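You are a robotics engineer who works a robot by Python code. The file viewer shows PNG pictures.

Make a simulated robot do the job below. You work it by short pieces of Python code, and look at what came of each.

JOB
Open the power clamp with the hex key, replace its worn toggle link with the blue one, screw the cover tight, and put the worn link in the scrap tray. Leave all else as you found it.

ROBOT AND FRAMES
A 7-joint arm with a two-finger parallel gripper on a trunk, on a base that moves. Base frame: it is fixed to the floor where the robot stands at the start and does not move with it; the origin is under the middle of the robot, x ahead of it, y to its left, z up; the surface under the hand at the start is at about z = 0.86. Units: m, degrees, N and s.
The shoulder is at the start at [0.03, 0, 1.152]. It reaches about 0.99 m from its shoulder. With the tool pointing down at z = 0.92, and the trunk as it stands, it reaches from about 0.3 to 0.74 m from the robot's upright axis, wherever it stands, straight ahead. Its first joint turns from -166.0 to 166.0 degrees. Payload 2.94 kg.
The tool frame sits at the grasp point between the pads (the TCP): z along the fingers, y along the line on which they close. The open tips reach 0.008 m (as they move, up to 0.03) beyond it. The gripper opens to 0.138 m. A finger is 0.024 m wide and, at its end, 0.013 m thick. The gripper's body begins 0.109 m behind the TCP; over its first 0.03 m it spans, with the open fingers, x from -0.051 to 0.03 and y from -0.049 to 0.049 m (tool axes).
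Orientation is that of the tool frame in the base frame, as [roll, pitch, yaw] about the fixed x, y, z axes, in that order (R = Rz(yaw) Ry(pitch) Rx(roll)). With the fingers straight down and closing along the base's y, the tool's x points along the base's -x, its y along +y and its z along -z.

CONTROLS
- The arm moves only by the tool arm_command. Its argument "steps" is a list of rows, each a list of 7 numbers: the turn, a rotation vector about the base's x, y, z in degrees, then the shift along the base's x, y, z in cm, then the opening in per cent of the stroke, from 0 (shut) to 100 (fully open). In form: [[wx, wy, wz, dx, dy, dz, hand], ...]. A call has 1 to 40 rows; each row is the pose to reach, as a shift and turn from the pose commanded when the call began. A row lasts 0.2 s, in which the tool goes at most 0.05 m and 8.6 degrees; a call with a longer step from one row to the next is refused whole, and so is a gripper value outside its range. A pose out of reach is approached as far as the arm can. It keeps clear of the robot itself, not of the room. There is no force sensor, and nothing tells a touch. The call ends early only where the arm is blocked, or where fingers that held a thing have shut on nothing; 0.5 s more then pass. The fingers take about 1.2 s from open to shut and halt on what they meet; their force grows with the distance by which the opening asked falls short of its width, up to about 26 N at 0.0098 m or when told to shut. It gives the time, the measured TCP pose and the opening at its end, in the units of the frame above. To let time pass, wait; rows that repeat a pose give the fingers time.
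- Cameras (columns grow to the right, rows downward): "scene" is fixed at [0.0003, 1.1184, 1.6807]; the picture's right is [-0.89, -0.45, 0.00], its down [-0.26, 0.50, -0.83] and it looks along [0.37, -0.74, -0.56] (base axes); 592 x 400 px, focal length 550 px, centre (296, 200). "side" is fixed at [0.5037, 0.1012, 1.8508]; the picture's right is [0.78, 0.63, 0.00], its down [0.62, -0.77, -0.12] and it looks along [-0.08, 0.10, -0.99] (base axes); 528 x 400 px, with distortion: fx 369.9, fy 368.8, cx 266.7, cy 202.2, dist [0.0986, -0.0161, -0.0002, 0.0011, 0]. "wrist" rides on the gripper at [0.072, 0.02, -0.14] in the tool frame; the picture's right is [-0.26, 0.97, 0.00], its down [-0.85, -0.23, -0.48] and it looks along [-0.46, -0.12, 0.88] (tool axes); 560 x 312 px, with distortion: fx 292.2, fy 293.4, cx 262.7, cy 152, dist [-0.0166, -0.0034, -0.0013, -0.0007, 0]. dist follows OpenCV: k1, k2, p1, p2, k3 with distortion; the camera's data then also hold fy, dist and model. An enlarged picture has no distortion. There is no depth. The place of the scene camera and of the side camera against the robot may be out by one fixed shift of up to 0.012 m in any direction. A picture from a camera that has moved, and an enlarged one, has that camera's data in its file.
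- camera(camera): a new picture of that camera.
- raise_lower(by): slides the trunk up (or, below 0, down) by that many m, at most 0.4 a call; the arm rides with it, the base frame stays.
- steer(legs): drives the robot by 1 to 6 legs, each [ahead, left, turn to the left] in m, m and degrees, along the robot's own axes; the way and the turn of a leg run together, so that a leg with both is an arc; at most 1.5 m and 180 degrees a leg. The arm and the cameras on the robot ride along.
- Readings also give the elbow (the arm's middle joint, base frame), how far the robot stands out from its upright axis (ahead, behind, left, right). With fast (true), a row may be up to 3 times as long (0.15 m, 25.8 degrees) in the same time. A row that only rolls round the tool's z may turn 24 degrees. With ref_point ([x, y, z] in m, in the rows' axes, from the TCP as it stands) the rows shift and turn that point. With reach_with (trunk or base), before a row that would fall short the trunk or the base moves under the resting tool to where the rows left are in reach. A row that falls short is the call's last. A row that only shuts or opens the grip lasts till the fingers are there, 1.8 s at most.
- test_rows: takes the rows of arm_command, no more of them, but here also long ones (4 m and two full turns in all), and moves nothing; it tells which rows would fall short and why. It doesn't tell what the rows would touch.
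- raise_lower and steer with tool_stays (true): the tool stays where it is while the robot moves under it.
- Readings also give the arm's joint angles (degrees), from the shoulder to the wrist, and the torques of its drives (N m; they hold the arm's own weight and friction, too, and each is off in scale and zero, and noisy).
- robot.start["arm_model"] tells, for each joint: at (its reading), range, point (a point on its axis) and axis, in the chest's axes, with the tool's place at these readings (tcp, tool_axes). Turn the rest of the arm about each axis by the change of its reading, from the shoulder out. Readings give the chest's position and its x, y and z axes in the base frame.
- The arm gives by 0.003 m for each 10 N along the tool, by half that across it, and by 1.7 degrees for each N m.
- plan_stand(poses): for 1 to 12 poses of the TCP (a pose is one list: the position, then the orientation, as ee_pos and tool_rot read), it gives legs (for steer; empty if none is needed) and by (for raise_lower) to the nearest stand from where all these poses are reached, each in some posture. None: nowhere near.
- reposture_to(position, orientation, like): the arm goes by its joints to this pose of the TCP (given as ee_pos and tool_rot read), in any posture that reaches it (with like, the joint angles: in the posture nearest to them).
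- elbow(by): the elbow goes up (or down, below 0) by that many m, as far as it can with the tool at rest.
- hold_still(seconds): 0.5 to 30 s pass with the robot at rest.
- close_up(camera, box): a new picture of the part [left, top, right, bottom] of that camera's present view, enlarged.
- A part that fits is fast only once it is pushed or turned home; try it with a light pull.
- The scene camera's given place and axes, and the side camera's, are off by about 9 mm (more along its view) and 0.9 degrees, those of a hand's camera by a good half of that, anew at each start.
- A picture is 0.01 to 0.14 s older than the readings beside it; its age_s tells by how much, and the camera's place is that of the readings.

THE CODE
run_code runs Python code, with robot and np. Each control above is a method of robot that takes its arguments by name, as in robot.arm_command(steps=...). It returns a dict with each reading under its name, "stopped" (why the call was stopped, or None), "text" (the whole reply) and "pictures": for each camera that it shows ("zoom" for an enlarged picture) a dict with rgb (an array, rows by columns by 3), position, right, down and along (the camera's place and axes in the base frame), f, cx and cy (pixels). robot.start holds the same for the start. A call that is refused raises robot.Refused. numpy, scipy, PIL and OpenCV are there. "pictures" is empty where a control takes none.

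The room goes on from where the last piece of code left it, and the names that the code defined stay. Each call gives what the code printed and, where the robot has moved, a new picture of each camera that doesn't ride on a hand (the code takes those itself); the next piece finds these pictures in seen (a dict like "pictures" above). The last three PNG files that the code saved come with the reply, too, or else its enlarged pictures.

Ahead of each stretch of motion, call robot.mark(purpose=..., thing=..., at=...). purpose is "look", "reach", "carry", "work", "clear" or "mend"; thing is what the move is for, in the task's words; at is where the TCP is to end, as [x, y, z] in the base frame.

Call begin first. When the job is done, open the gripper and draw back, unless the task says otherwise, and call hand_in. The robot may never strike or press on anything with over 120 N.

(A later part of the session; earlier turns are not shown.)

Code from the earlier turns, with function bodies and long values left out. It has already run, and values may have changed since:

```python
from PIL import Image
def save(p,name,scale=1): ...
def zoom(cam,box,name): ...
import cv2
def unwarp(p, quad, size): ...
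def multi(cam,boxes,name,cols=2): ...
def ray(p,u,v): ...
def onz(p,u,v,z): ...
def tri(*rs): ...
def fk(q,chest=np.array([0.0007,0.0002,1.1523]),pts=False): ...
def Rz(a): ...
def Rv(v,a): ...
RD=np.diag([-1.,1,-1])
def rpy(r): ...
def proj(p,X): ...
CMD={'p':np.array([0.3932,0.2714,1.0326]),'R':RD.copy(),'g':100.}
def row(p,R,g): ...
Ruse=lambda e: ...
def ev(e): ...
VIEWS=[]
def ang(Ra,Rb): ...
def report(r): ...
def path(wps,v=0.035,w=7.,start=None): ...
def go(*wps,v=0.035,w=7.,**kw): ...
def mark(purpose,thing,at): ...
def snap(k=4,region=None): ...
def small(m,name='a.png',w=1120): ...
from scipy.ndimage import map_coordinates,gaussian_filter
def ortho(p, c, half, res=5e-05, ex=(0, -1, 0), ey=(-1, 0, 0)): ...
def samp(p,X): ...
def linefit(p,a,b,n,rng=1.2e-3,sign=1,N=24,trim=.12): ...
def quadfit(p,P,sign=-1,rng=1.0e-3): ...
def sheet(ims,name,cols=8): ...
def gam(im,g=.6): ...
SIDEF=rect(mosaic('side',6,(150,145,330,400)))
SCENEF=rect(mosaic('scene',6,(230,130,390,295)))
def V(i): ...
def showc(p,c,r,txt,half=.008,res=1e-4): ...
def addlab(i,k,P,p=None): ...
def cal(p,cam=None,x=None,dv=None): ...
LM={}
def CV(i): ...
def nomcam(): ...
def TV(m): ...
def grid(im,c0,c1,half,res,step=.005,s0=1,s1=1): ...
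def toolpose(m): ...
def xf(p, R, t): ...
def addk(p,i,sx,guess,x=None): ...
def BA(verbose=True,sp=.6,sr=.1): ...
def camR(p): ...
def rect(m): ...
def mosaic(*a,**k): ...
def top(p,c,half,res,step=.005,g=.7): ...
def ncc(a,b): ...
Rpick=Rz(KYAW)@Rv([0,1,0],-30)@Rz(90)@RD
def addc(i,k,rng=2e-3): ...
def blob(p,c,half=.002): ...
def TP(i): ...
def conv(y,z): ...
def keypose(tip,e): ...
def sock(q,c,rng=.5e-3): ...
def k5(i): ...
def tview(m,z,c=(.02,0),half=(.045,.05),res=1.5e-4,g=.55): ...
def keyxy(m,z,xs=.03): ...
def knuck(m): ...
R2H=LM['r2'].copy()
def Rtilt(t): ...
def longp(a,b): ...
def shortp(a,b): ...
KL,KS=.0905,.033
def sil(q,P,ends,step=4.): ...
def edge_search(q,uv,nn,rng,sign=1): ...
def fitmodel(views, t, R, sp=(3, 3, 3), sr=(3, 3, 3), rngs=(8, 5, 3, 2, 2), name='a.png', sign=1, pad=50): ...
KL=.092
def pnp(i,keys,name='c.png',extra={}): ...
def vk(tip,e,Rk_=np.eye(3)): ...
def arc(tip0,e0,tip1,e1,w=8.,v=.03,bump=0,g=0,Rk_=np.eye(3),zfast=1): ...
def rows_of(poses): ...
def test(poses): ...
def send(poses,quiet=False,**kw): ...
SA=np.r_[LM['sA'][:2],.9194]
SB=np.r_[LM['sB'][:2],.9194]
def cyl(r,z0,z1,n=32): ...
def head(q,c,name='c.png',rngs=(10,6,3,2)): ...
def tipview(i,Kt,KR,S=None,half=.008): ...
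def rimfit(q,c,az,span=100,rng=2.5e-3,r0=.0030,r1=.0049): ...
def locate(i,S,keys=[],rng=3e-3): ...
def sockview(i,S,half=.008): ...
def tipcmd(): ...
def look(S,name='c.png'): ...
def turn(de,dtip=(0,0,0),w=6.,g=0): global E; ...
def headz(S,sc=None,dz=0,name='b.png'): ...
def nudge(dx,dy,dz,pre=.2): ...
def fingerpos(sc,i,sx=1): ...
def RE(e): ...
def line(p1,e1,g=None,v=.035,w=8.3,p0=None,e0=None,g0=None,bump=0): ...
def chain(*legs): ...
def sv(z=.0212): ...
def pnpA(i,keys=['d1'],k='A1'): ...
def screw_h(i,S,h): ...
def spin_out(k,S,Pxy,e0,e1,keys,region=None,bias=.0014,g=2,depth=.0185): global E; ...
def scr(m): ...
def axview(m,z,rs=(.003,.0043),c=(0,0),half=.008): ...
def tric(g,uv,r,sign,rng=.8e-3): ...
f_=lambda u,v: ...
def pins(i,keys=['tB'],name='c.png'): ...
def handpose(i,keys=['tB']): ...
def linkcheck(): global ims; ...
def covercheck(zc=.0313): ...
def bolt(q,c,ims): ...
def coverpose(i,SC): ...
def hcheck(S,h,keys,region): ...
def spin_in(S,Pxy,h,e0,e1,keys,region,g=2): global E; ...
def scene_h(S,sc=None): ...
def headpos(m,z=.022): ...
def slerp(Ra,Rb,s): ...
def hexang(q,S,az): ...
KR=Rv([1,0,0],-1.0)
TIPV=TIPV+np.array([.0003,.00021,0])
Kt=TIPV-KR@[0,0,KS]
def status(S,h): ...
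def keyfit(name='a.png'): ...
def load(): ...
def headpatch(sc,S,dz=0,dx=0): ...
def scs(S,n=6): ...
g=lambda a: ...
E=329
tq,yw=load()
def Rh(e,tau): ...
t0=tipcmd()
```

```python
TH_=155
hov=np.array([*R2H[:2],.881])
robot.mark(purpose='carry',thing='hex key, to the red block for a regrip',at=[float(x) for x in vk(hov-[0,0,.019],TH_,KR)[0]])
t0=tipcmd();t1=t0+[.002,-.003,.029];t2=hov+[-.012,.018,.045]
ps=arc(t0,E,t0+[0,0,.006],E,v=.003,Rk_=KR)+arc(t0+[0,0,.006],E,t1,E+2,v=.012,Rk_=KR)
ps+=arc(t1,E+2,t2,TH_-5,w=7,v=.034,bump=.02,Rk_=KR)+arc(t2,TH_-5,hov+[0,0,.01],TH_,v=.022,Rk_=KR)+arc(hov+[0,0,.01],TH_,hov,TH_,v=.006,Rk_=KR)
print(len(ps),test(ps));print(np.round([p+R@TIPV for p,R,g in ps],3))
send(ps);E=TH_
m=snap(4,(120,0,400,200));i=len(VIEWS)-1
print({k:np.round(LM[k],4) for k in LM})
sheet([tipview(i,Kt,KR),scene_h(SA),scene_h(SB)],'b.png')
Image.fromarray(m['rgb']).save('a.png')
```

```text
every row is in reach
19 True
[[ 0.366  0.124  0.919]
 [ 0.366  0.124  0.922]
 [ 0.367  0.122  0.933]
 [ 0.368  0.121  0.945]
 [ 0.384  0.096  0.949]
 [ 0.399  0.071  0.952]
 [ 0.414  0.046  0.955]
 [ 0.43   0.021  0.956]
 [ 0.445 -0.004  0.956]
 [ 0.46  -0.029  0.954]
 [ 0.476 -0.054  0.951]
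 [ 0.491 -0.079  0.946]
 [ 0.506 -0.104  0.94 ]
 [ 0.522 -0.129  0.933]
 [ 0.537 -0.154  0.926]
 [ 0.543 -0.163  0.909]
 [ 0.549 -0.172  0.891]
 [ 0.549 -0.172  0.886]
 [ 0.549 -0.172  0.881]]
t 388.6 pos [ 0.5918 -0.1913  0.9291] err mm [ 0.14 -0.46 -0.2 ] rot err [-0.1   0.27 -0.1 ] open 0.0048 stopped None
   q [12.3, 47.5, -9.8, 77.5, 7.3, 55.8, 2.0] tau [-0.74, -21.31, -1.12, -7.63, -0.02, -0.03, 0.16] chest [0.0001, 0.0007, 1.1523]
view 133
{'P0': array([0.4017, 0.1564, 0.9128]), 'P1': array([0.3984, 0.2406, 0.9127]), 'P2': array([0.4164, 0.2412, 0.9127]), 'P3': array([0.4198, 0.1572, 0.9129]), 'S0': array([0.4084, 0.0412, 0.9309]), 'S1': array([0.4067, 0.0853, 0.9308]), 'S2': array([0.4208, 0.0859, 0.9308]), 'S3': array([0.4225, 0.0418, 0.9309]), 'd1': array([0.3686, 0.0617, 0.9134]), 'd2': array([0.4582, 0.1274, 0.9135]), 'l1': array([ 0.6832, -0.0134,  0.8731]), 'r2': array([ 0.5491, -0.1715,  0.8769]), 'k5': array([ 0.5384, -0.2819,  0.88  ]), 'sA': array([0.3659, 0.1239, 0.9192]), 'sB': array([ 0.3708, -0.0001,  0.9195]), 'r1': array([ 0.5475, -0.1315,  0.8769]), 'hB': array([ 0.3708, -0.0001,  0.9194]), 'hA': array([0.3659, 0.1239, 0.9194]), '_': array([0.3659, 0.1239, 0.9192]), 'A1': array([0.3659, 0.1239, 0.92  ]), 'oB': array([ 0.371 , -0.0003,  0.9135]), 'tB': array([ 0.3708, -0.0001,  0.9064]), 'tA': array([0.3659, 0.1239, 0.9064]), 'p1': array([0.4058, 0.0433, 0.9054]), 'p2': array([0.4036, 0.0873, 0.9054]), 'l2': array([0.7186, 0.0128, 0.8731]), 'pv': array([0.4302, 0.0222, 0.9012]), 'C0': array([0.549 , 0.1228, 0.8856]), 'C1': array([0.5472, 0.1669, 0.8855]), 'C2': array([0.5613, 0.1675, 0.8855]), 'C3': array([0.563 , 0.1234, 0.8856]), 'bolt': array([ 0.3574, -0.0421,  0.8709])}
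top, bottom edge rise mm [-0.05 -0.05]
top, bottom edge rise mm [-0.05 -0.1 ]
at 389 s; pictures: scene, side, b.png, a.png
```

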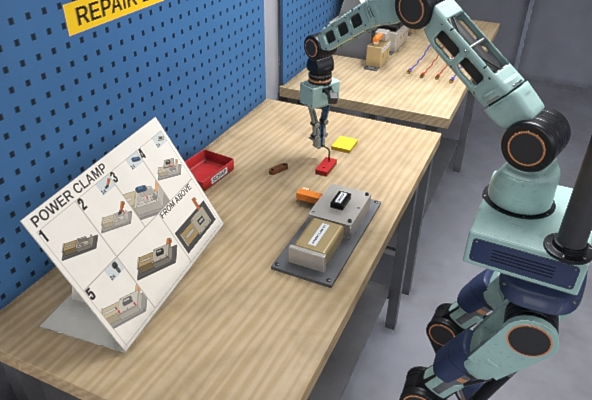

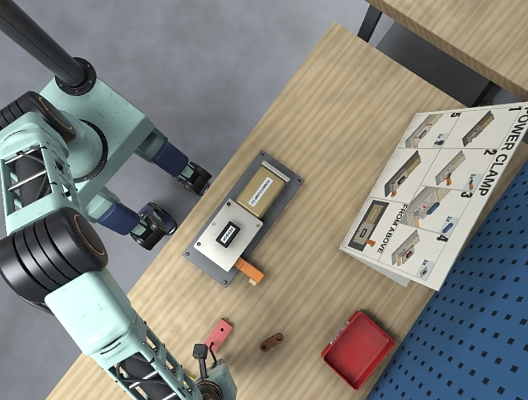

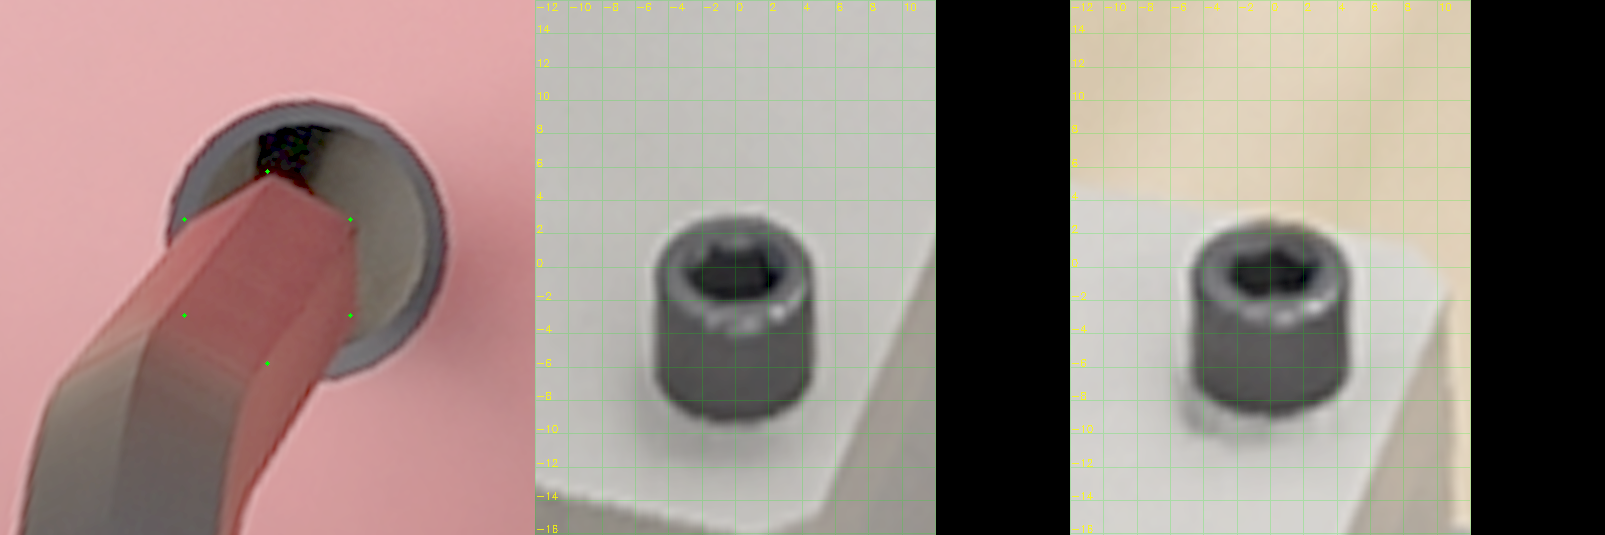

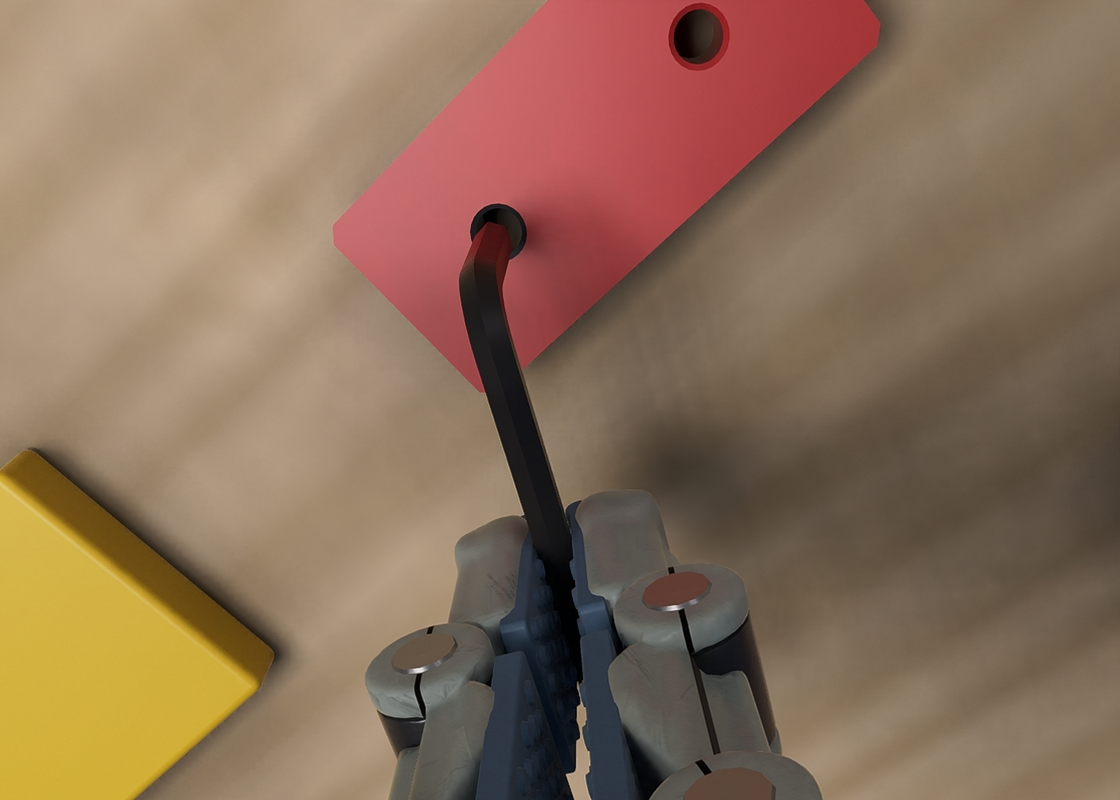

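```python
def hexov(sc,S,a0,res=2.5e-5):
    im=gam(ortho(cal(sc),S-[0,0,.0008],.006,res,(1,0,0),(0,-1,0)),.6).copy();n=im.shape[0]//2
    for k in range(6):
        a=np.radians(a0+60*k);cv2.circle(im,(int(n+.0031/res*np.cos(a)),int(n-.0031/res*np.sin(a))),3,(0,255,0),-1)
    return im
sa,sb=scs(SA,1)[0],scs(SB,1)[0]
r1=np.hstack([hexov(SCENEF,SB,2.3),hexov(VIEWS[126]['scene'],SB,32.5),hexov(sb,SB,32.5)])
r2=np.hstack([hexov(SCENEF,SA,2.3),hexov(VIEWS[122]['scene'],SA+[0,0,.0004],39.7),hexov(sa,SA,11.6)])
Image.fromarray(np.vstack([r1,r2])).save('a.png')
c=lambda s,S:g(headpatch(s,S))[200:540,160:480]
Image.fromarray(np.vstack([np.hstack([c(SCENEF,SB),c(VIEWS[126]['scene'],SB),c(sb,SB)]),np.hstack([c(SCENEF,SA),c(VIEWS[122]['scene'],SA),c(sa,SA)])])).resize((1920,1360)).save('b.png')
```

```text
at 389 s; pictures: a.png, b.png
```

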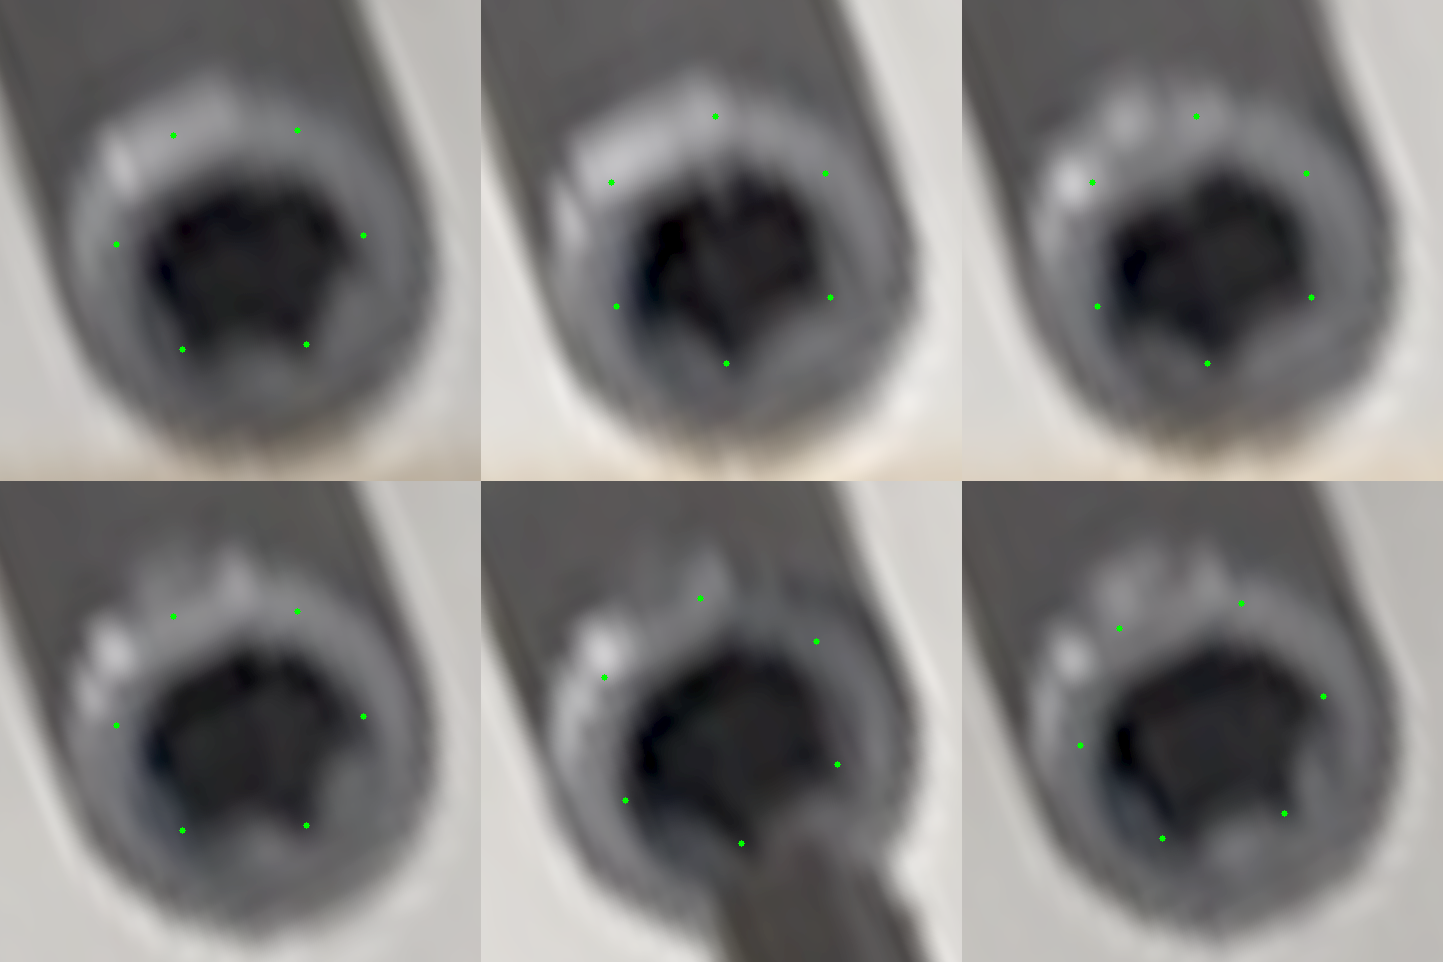

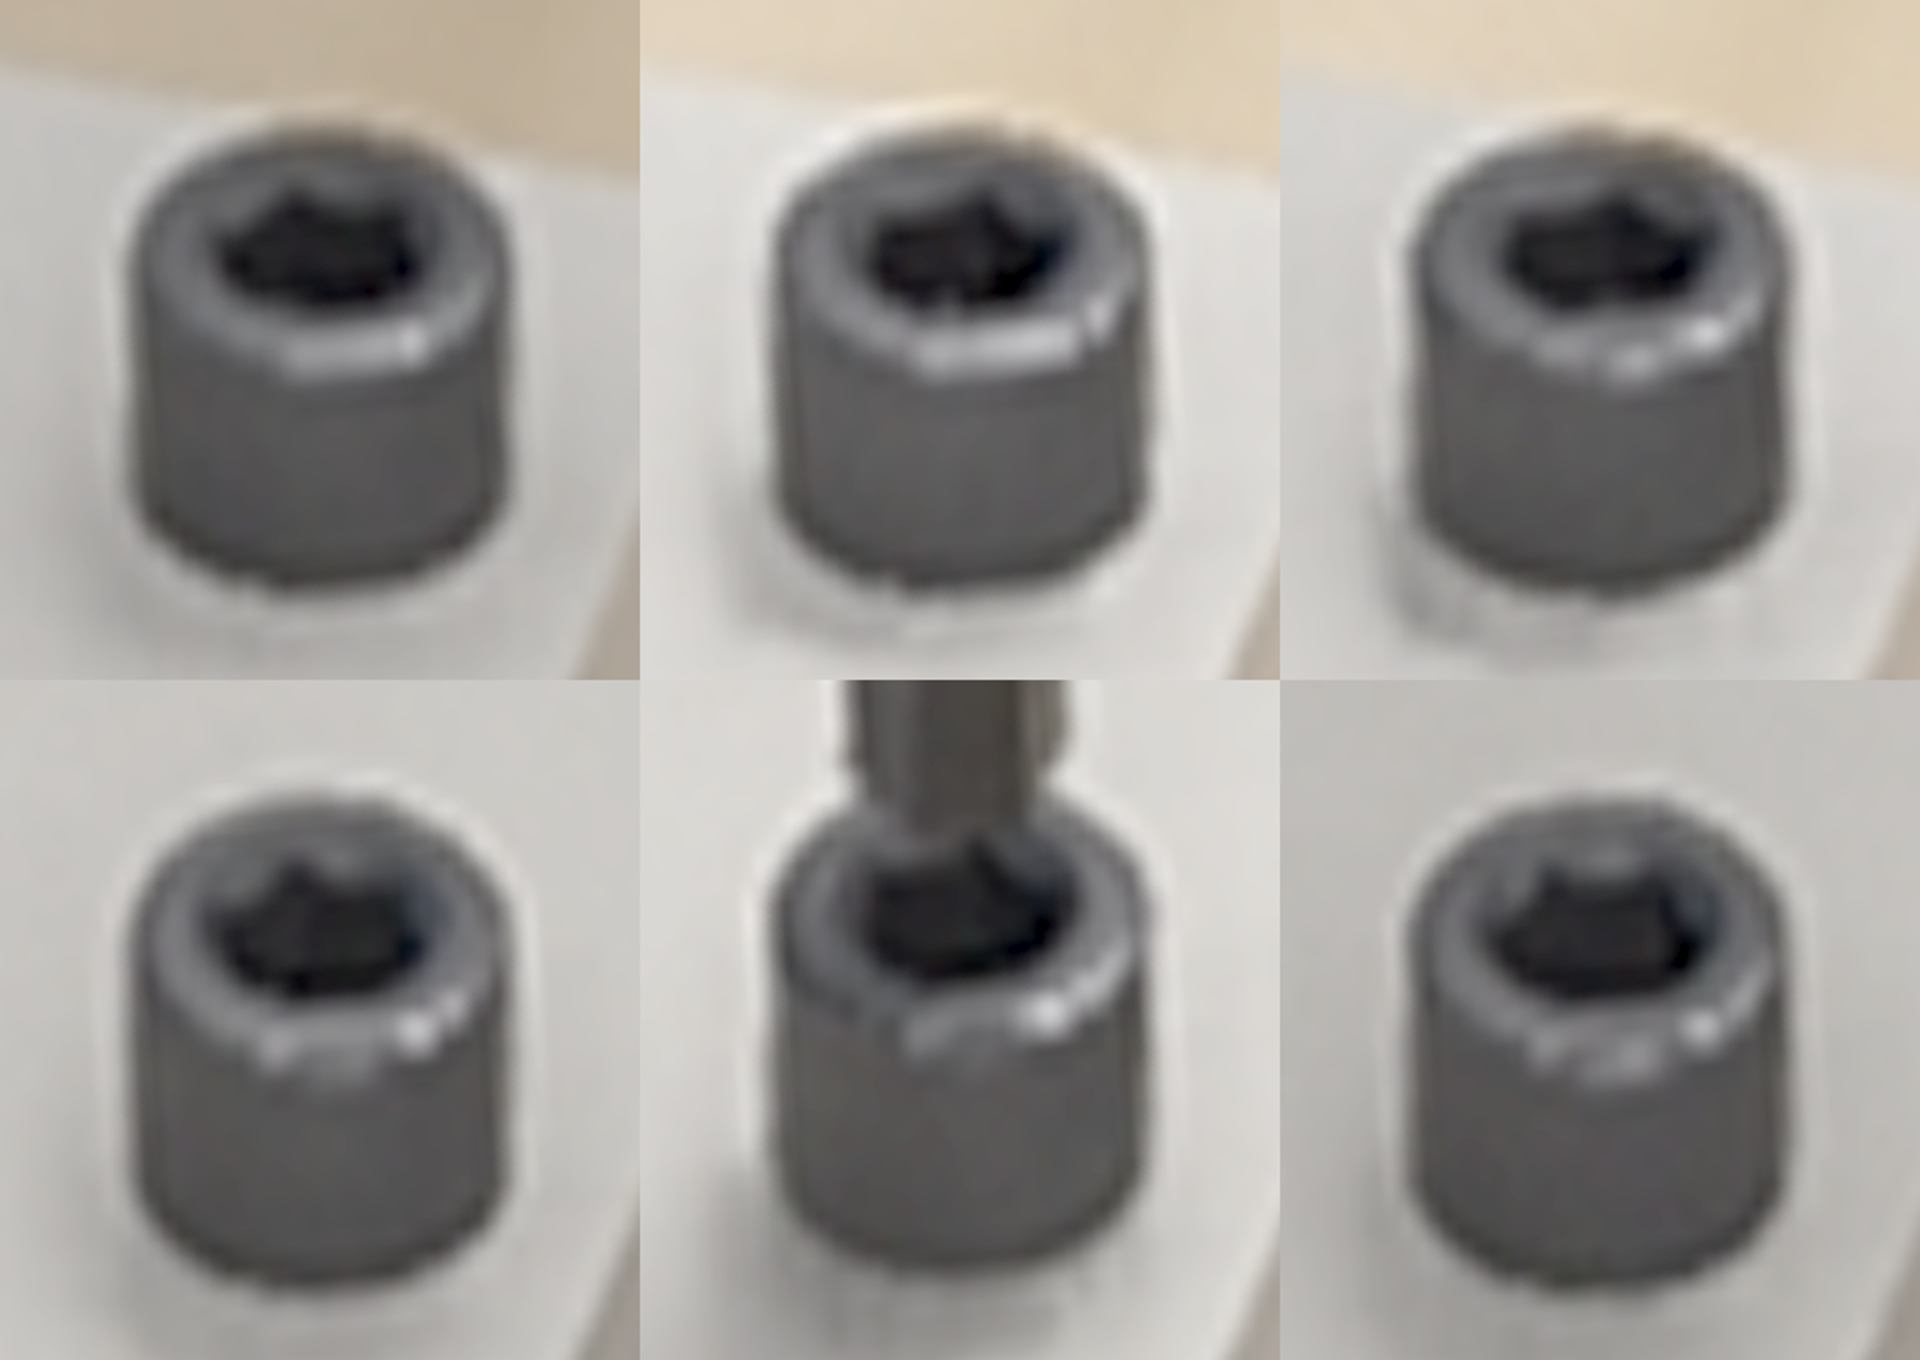

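```python
def edge2(sc,S):
    q=cal(sc);h=(S-q['position'])*[1,1,0];h/=np.linalg.norm(h);ex=np.cross(h,[0,0,1]);d=q['position']-S;te=d[2]/np.linalg.norm(d[:2])
    out=[]
    for z0,sg in ((-.0059,-1),(-.0005,1)):
        xs=np.linspace(-.0035,.0035,41) if sg<0 else np.r_[np.linspace(-.0035,.0035,41)]
        zs=np.arange(-.0015,.0026,2e-5)
        zz=z0+sg*te*np.sqrt(.0049**2-xs**2)
        P=S+xs[None,:,None]*ex+(zz[None,:]+zs[:,None])[...,None]*np.array([0,0,1.])
        I=gaussian_filter(samp(q,P).mean((1,2)),6);gr=np.gradient(I)*sg;k=np.argmax(gr);w=np.clip(gr-.5*gr[k],0,None);w[abs(np.arange(len(w))-k)>40]=0
        out.append((w*zs).sum()/w.sum()*1e3)
    return np.array(out)
for nm,S in(('B',SB),('A',SA)):
    b0=edge2(SCENEF,S);print(nm,'ref',np.round(b0,2),'now',np.round(edge2(scs(S,1)[0],S)-b0,2))
    for j,mv in enumerate(VIEWS):
        if 'scene' not in mv: continue
        p,R=mv['cmd'];tp=p+R@TIPV
        if np.linalg.norm(tp-S)<.012: print('  ',j,round(np.degrees(np.arctan2(R[1,0],R[0,0]))%360,1),np.round((edge2(mv['scene'],S)-b0)[0],3))
        elif nm=='B' and np.linalg.norm(tp-SA)<.012: print('  ',j,'seen from A',np.round(edge2(mv['scene'],S)-b0,3))
```

```text
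B ref [0.09 0.17] now [-0.06 -0.07]
   22 62.3 -0.015
   23 62.3 -0.012
   24 62.3 -0.015
   25 62.3 -0.012
   26 78.3 -0.019
   28 102.3 0.003
   29 202.3 0.223
   30 7.3 0.667
   31 seen from A [0.665 0.859]
   32 seen from A [0.664 0.866]
   33 seen from A [0.661 0.862]
   34 seen from A [0.665 0.863]
   35 seen from A [0.661 0.861]
   36 seen from A [0.537 2.238]
   98 313.0 0.454
   99 313.0 0.452
   100 188.0 0.13
   101 128.0 0.023
   102 112.0 0.004
   104 102.0 0.007
   108 82.0 -0.014
   112 58.0 -0.055
   114 63.0 -0.026
   119 26.0 -0.046
   121 32.5 -0.056
   122 seen from A [ 0.651 -0.245]
   123 seen from A [ 0.982 -0.868]
   124 seen from A [ 2.099 -0.578]
   126 seen from A [-0.043 -0.04 ]
code147:10: RuntimeWarning: invalid value encountered in scalar divide
  out.append((w*zs).sum()/w.sum()*1e3)
   129 seen from A [-1.255    nan]
   132 seen from A [1.343 1.365]
A ref [-0.02  0.1 ] now [-0.02 -0.02]
   31 122.3 -0.001
   32 122.3 0.001
   33 122.3 0.001
   34 122.3 0.002
   35 131.3 -0.003
   36 302.3 2.194
   122 329.0 0.39
   123 339.7 0.397
   124 339.7 0.394
   126 140.0 -0.001
   129 78.0 -0.059
   132 71.6 -0.049
at 389 s; pictures: 1831_zoom.png, 1832_zoom.png
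```

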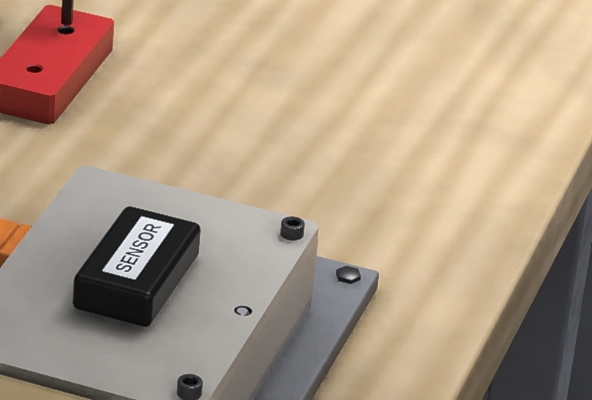

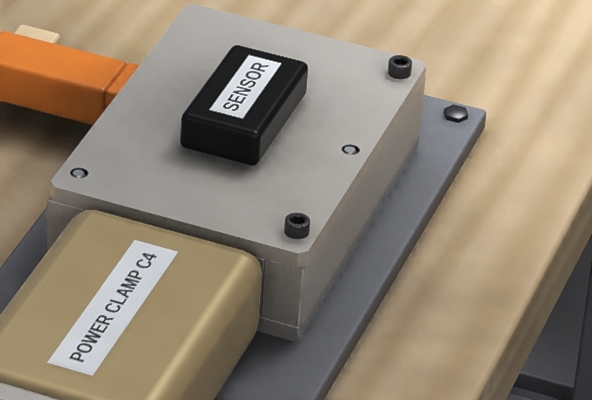

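```python
TIPV=TIPV+np.array([-.00015,.00012,0]);KR=Rv([1,0,0],-1.5);Kt=TIPV-KR@[0,0,KS]
Hc=tipcmd()+RE(TH_)@np.array([.00042,.00063,0]);u=RE(TH_)[:,0];print(Hc)
Rd=vk(Hc,TH_,KR)[1]@Rv([0,1,0],5.0);print(Rd[:,0])
tipf=np.array([Hc[0],Hc[1],.8614])+u*.0005
go((*vk([Hc[0],Hc[1],.879],TH_,KR),0,.003),(*vk([Hc[0],Hc[1],.868],TH_,KR),0,.004),(tipf-Rd@TIPV,Rd,0,.004))
m=snap(4,(120,0,400,200));Image.fromarray(m['rgb']).save('a.png')
u_,v_=proj(cal(robot.start['pictures']['scene'],'scene'),np.array([.585,-.19,.89]));sc=mosaic('scene',6,(int(u_-49),int(v_-33),int(u_+49),int(v_+33)));Image.fromarray(cv2.resize(sc['rgb'],None,fx=2,fy=2,interpolation=cv2.INTER_CUBIC)).save('b.png')
```

```text
[ 0.5492 -0.1707  0.881 ]
[-0.9019  0.4231  0.0871]
t 390.5 pos [ 0.5943 -0.191   0.9052] err mm [-0.58  0.3  -0.25] rot err [-0.08 -0.18  0.13] open 0.0048 stopped None
   q [13.0, 53.4, -9.4, 70.4, 7.4, 61.7, 2.2] tau [-1.52, -21.35, -0.76, -6.89, 0.06, 1.27, 0.21] chest [0.0002, 0.0006, 1.1523]
view 134
at 390 s; pictures: scene, side, a.png, b.png
```

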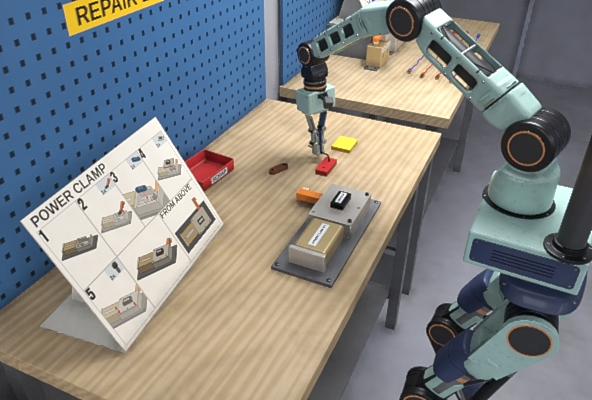

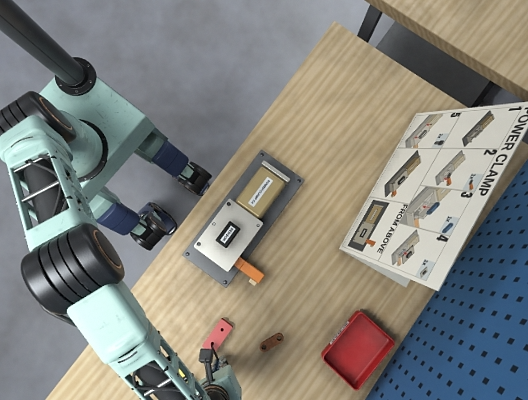

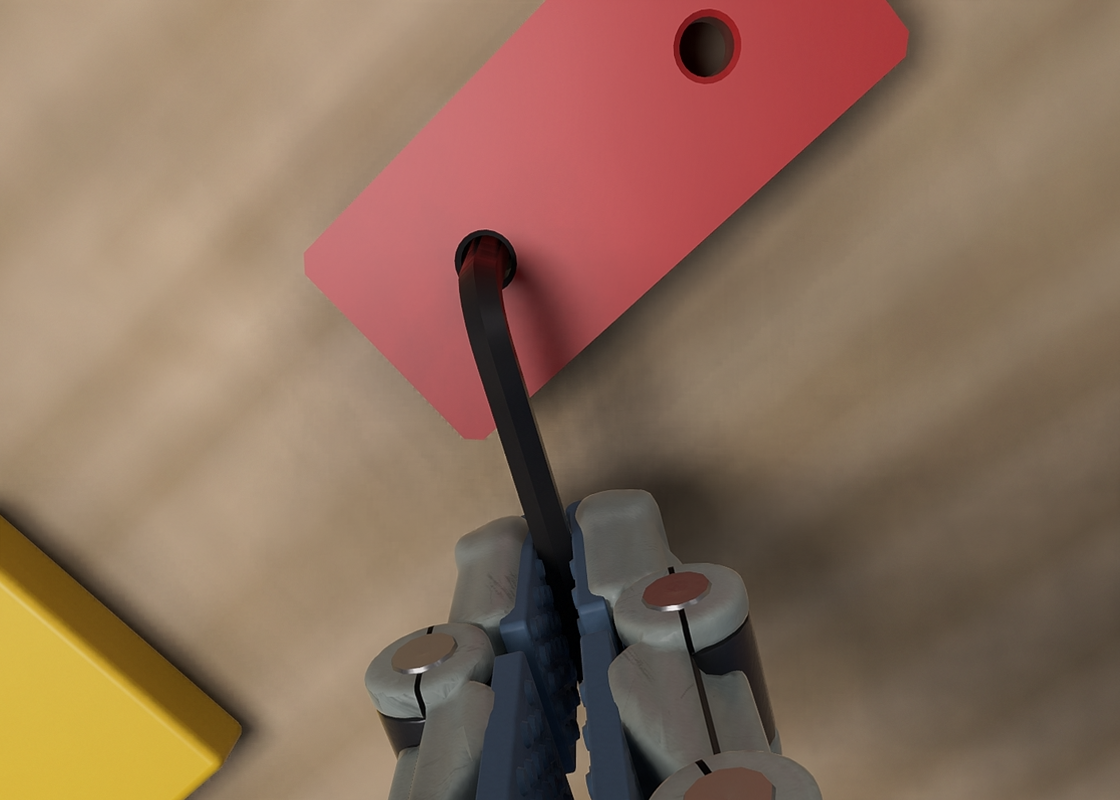

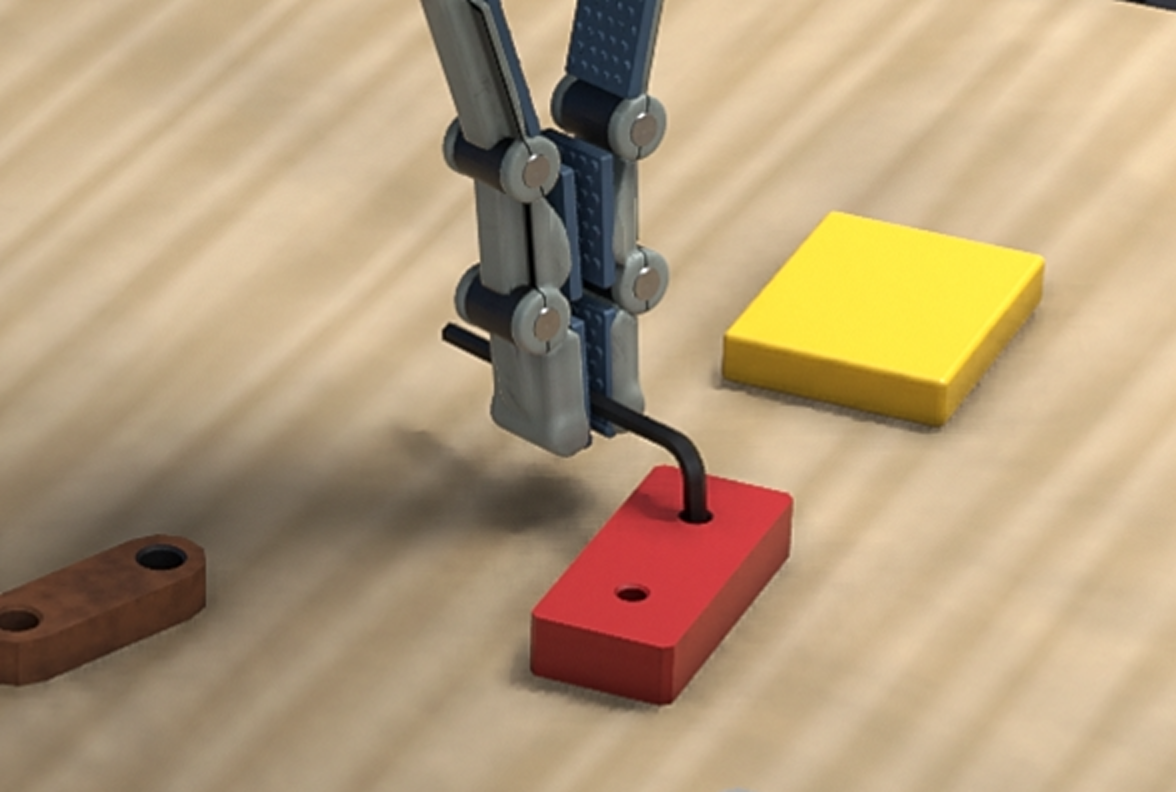

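```python
Rk=CMD['R']@KR;Kc=CMD['p']+CMD['R']@Kt
Rrel=lambda tau:Rh(0,0).T@Rh(0,tau)
def gp(s,tau,d,Kc_=None,Rk_=None):
    Kc_=Kc if Kc_ is None else Kc_;Rk_=Rk if Rk_ is None else Rk_
    R=Rk_@Rrel(tau);return Kc_-s*Rk_[:,0]-d*R[:,2],R
robot.mark(purpose='reach',thing='hex key, slanted grip to lay it flat',at=[float(x) for x in gp(.061,60,.0172)[0]])
go((None,None,12))
m=snap(4,(120,0,400,200));Image.fromarray(m['rgb']).save('b.png')
kt,kr=fitmodel([(TV(m),[(longp(-.05,-.009),(0,0)),(shortp(.009,.014),(0,0))],1)],Kt,KR,sp=(.5,1,.05),sr=(2,.05,5),rngs=(12,8,5,3,2),name='a.png')
print(gp(.061,60,.0172))
```

```text
t 391.0 pos [ 0.5929 -0.1903  0.9058] err mm [-1.98  1.    0.35] rot err [-0.17 -0.14  0.14] open 0.0168 stopped None
   q [12.9, 53.2, -9.4, 70.9, 7.4, 61.5, 2.2] tau [-0.58, -21.62, -1.25, -7.98, -0.04, 0.3, 0.18] chest [0.0, 0.0007, 1.1523]
view 135
fit: change [ 0.43  0.22 -0.    0.36  0.   -0.82] median px 0.03
(array([ 0.6007, -0.2114,  0.8975]), array([[-0.9019,  0.2807,  0.3283],
       [ 0.4231,  0.4207,  0.8025],
       [ 0.0871,  0.8627, -0.4982]]))
at 391 s; pictures: scene, side, b.png, a.png
```

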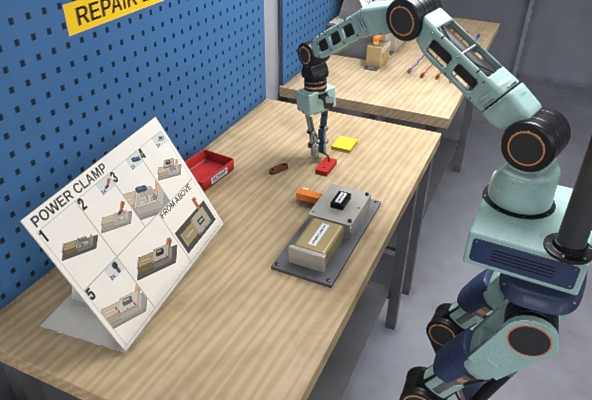

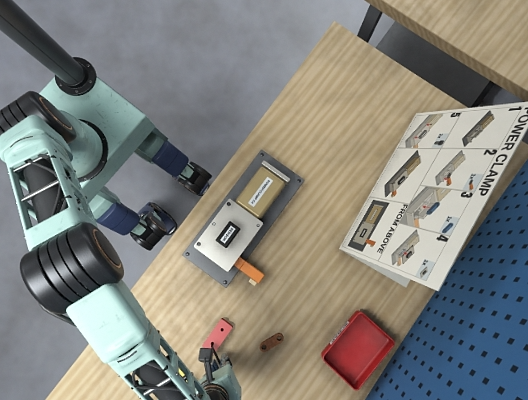

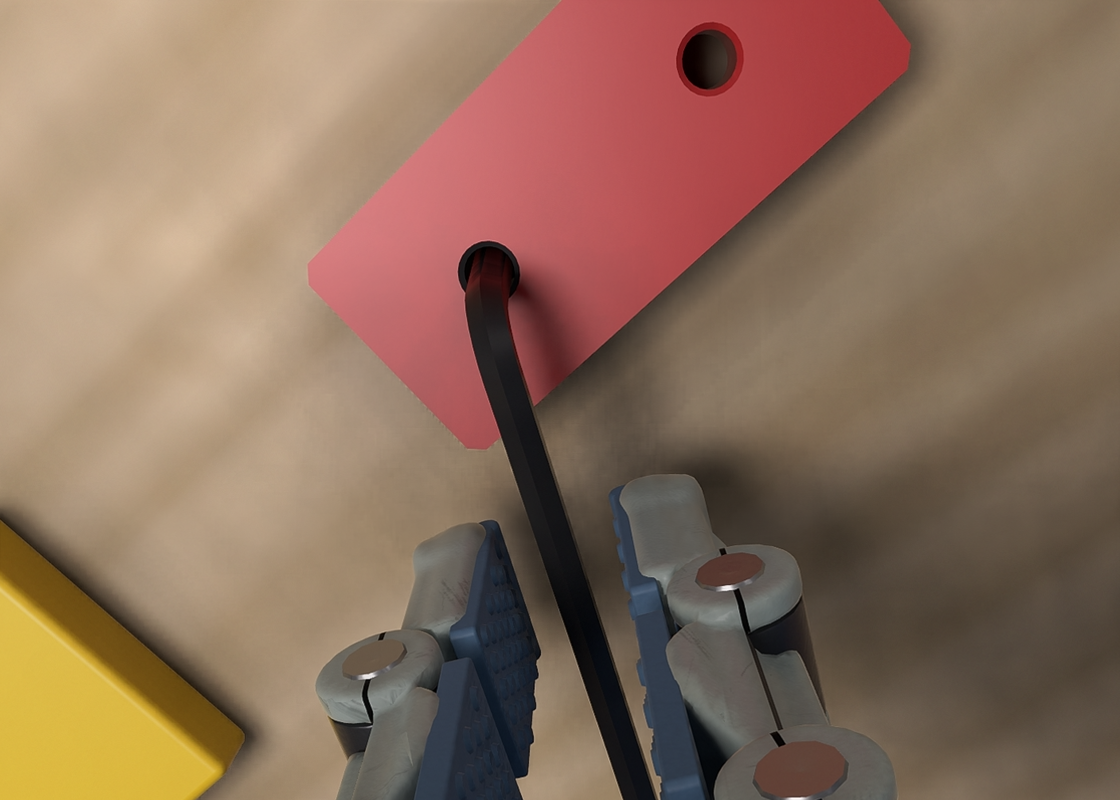

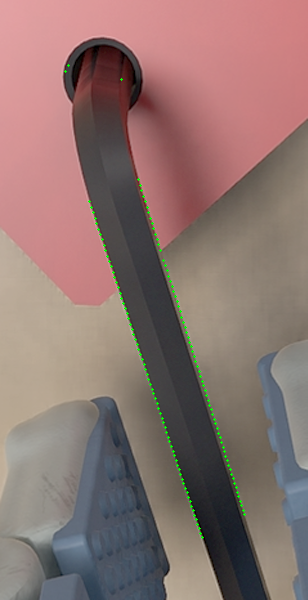

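```python
def scn(P,w=49,h=33):
    u_,v_=proj(cal(robot.start['pictures']['scene'],'scene'),np.array(P));return mosaic('scene',6,(int(u_-w),int(v_-h),int(u_+w),int(v_+h)))
sc=scn([.585,-.19,.89])
kw,krw=fitmodel([(cal(sc),[(longp(-.03,-.012),(0,0)),(longp(-KL,-.078),(1,0))],1)],Kc,Rk,sp=(1,.05,2),sr=(.05,3,.05),rngs=(4,3,2),name=None)
dz=((kw-.061*krw[:,0])-(Kc-.061*Rk[:,0]))[2];print('key height change at grip mm',dz*1e3)
assert abs(dz)<.002
Kc=Kc+[0,0,dz*.6]+Rk[:,1]*.0004
ps=[(*gp(.0466+(.061-.0466)*min(1,s*1.5),60*s,.0153+.0019*s),12) for s in np.linspace(0,1,13)[1:]]
print(test(ps));send(ps)
m=snap(4,(120,0,400,200));Image.fromarray(m['rgb']).save('a.png')
sc=scn([.585,-.19,.89]);Image.fromarray(cv2.resize(sc['rgb'],None,fx=2,fy=2,interpolation=cv2.INTER_CUBIC)).save('b.png')
```

```text
fit: change [ 0.24 -0.    0.7   0.   -0.08  0.  ] median px 0.17
key height change at grip mm -0.5854907732364412
every row is in reach
True
t 393.9 pos [ 0.6012 -0.2101  0.8974] err mm [0.32 0.89 0.22] rot err [ 0.05  0.09 -0.17] open 0.0168 stopped None
   q [50.4, 73.5, 18.1, 57.6, 39.1, 78.2, -31.5] tau [-0.75, -23.59, 4.46, -6.61, 1.47, 0.95, 0.14] chest [-0.0001, 0.001, 1.1523]
view 136
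at 394 s; pictures: scene, side, a.png, b.png
```

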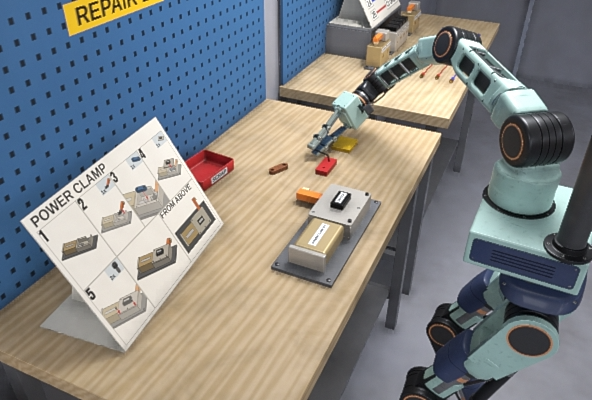

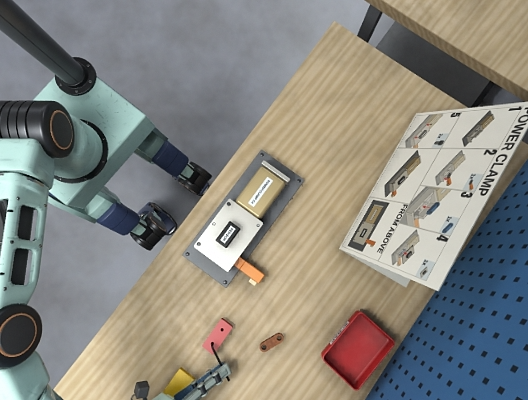

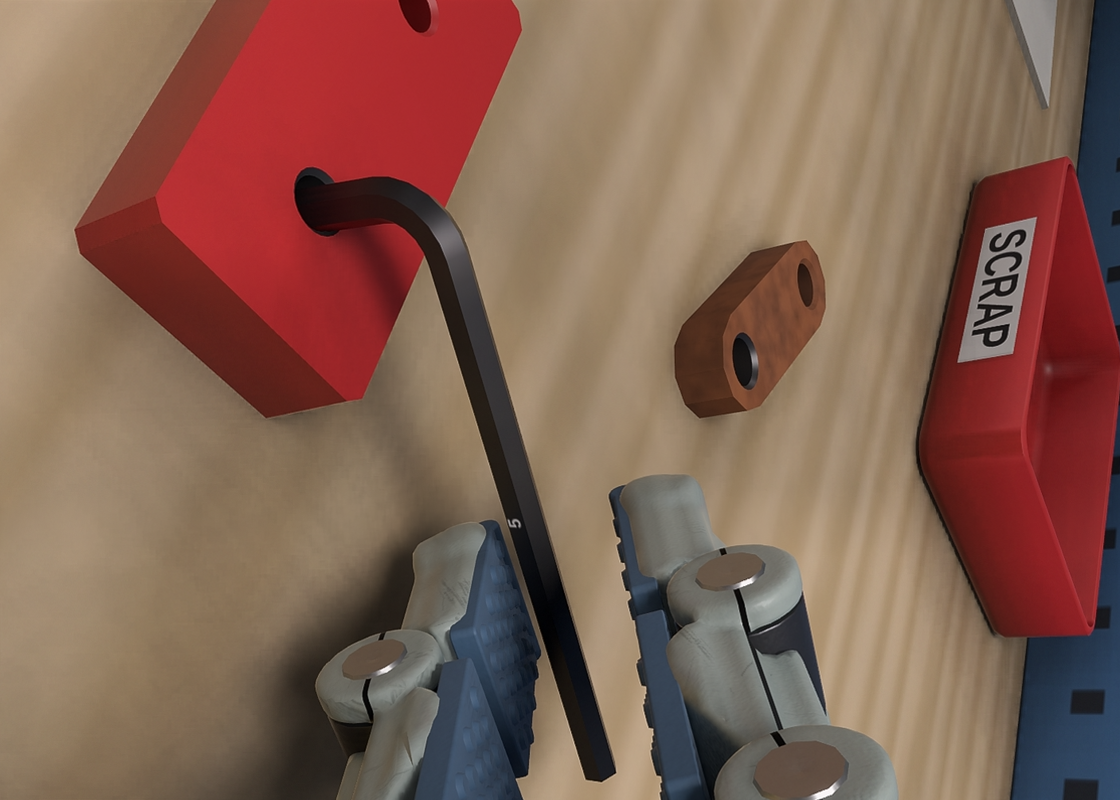

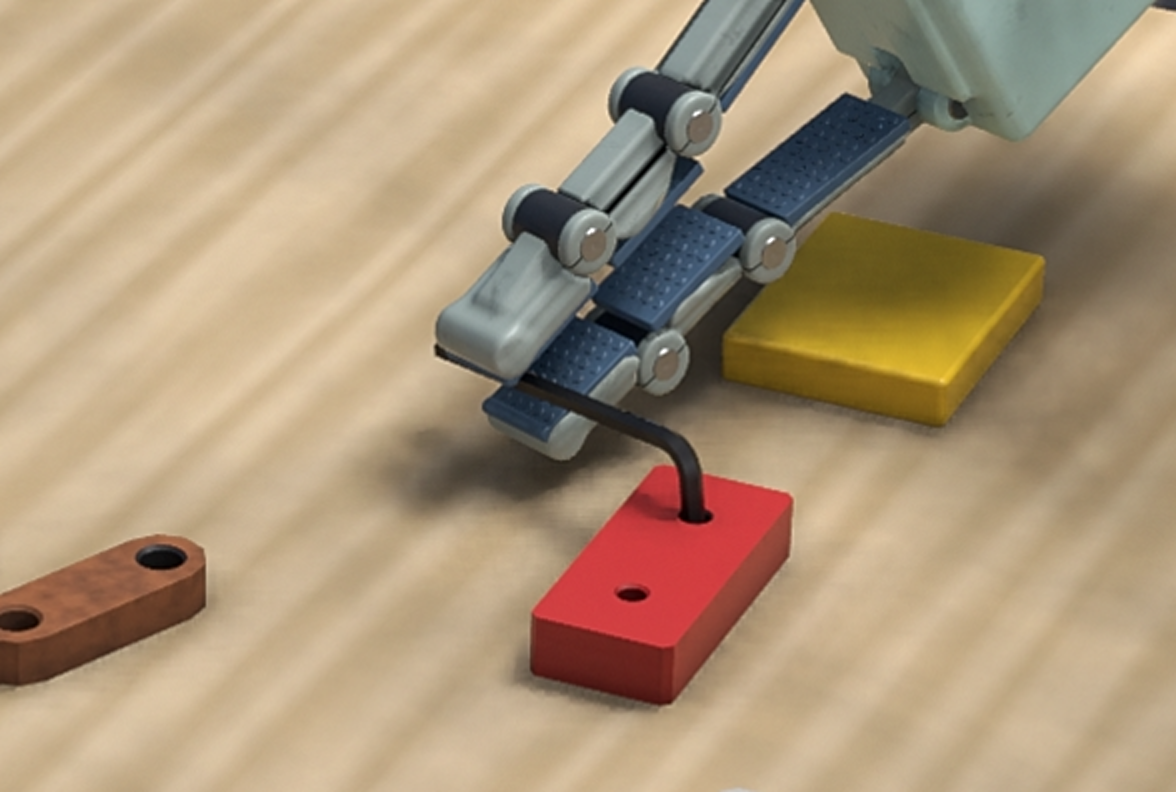

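```python
KR2=Rrel(60).T;Kt2=np.array([.061,0,.0172]);print(np.round(KR2,3))
def keyfit2(m,name='a.png',sh=.014,end=True):
    parts=[(longp(-.04,-.009),(0,0)),(shortp(.009,sh),(0,1 if sh==KS else 0))]+([(longp(-KL,-.075),(1,0))] if end else [])
    kt,kr=fitmodel([(TV(m),parts,1)],Kt2,KR2,sp=(2,2,2),sr=(2,2,2),rngs=(12,8,5,3,2),name=name)
    gpt=kt-kr[:,0]*kt[0]/kr[0,0];print('corner',np.round(kt*1e3,2),'at pads',np.round(gpt*1e3,2),'long',np.round(kr[:,0],3),'short',np.round(kr[:,2],3));return kt,kr
kt,kr=keyfit2(VIEWS[136])
```

```text
[[ 1.    -0.    -0.   ]
 [-0.     0.5   -0.866]
 [ 0.     0.866  0.5  ]]
fit: change [-0.81 -1.34 -0.24 -0.47 -1.29 -0.32] median px 0.57
corner [60.19 -0.46 15.92] at pads [ 0.    0.88 15.53] long [ 1.    -0.022  0.007] short [-0.023 -0.862  0.507]
at 394 s; pictures: a.png
```

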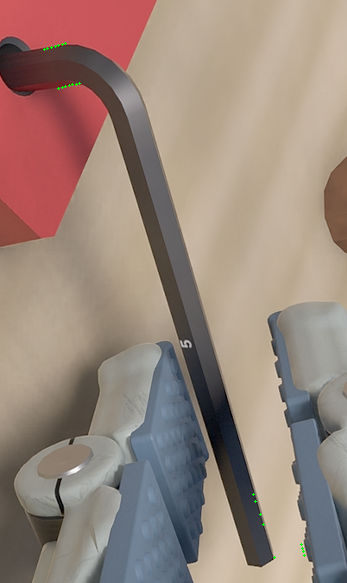

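```python
q=TV(136)
for uv in [(600,772),(525,522),(452,262)]: print(np.round(onz(q,*uv,.0172)*1e3,1))
Kt2=np.array([.0615,-.0025,.0172])
kt,kr=keyfit2(VIEWS[136])
t,R=TP(136);print(np.round((t-CMD['p'])*1e3,1))
kw,krw=fitmodel([(cal(sc),[(longp(-.04,-.012),(0,0))],1)],Kc,Rk,sp=(.05,.05,2),sr=(.05,3,.05),rngs=(4,3,2),name=None)
```

```text
[-31.2  -4.1  17.2]
[13.7 -3.3 17.2]
[50.8 -2.1 17.2]
fit: change [-1.75 -0.8  -1.04  0.74  2.17 -0.89] median px 0.02
corner [59.75 -2.   15.99] at pads [ 0.   -3.51 17.91] long [ 0.999  0.025 -0.032] short [ 0.038 -0.872  0.488]
[0.5 1.4 1.9]
fit: change [-0.   -0.   -0.28 -0.    1.96 -0.  ] median px 0.24
at 394 s; pictures: a.png
```

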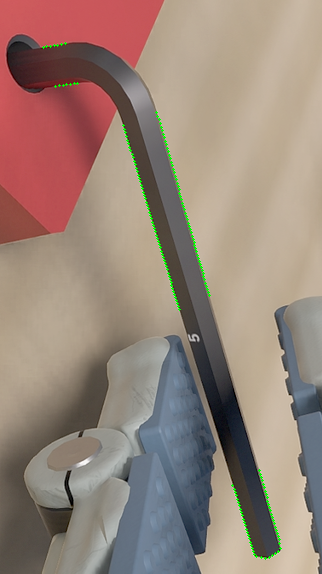

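```python
R=CMD['R'];p=CMD['p']+R@np.array([-.0015,-.0015,.0007])
go((p,None,8),quiet=True)
go((None,None,0))
Kt2=np.array([.0615,0,.0172])
m=snap(4,(120,0,400,200));kt,kr=keyfit2(m,end=False);Image.fromarray(m['rgb']).save('b.png')
```

```text
t 395.3 pos [ 0.6005 -0.2105  0.8962] err mm [-1.54  1.2   0.8 ] rot err [ 0.36  0.05 -0.2 ] open 0.0052 stopped None
   q [50.4, 73.9, 18.1, 57.1, 39.0, 78.3, -31.4] tau [-0.65, -22.46, 3.69, -6.7, 1.18, 0.98, 0.16] chest [-0.0001, 0.0007, 1.1523]
view 137
fit: change [-0.75 -0.49 -0.34  1.01  0.15 -0.56] median px 0.01
corner [60.75  0.05 16.6 ] at pads [ 0.   0.2 17.2] long [ 1.    -0.002 -0.01 ] short [ 0.003 -0.875  0.485]
at 395 s; pictures: scene, side, a.png, b.png
```

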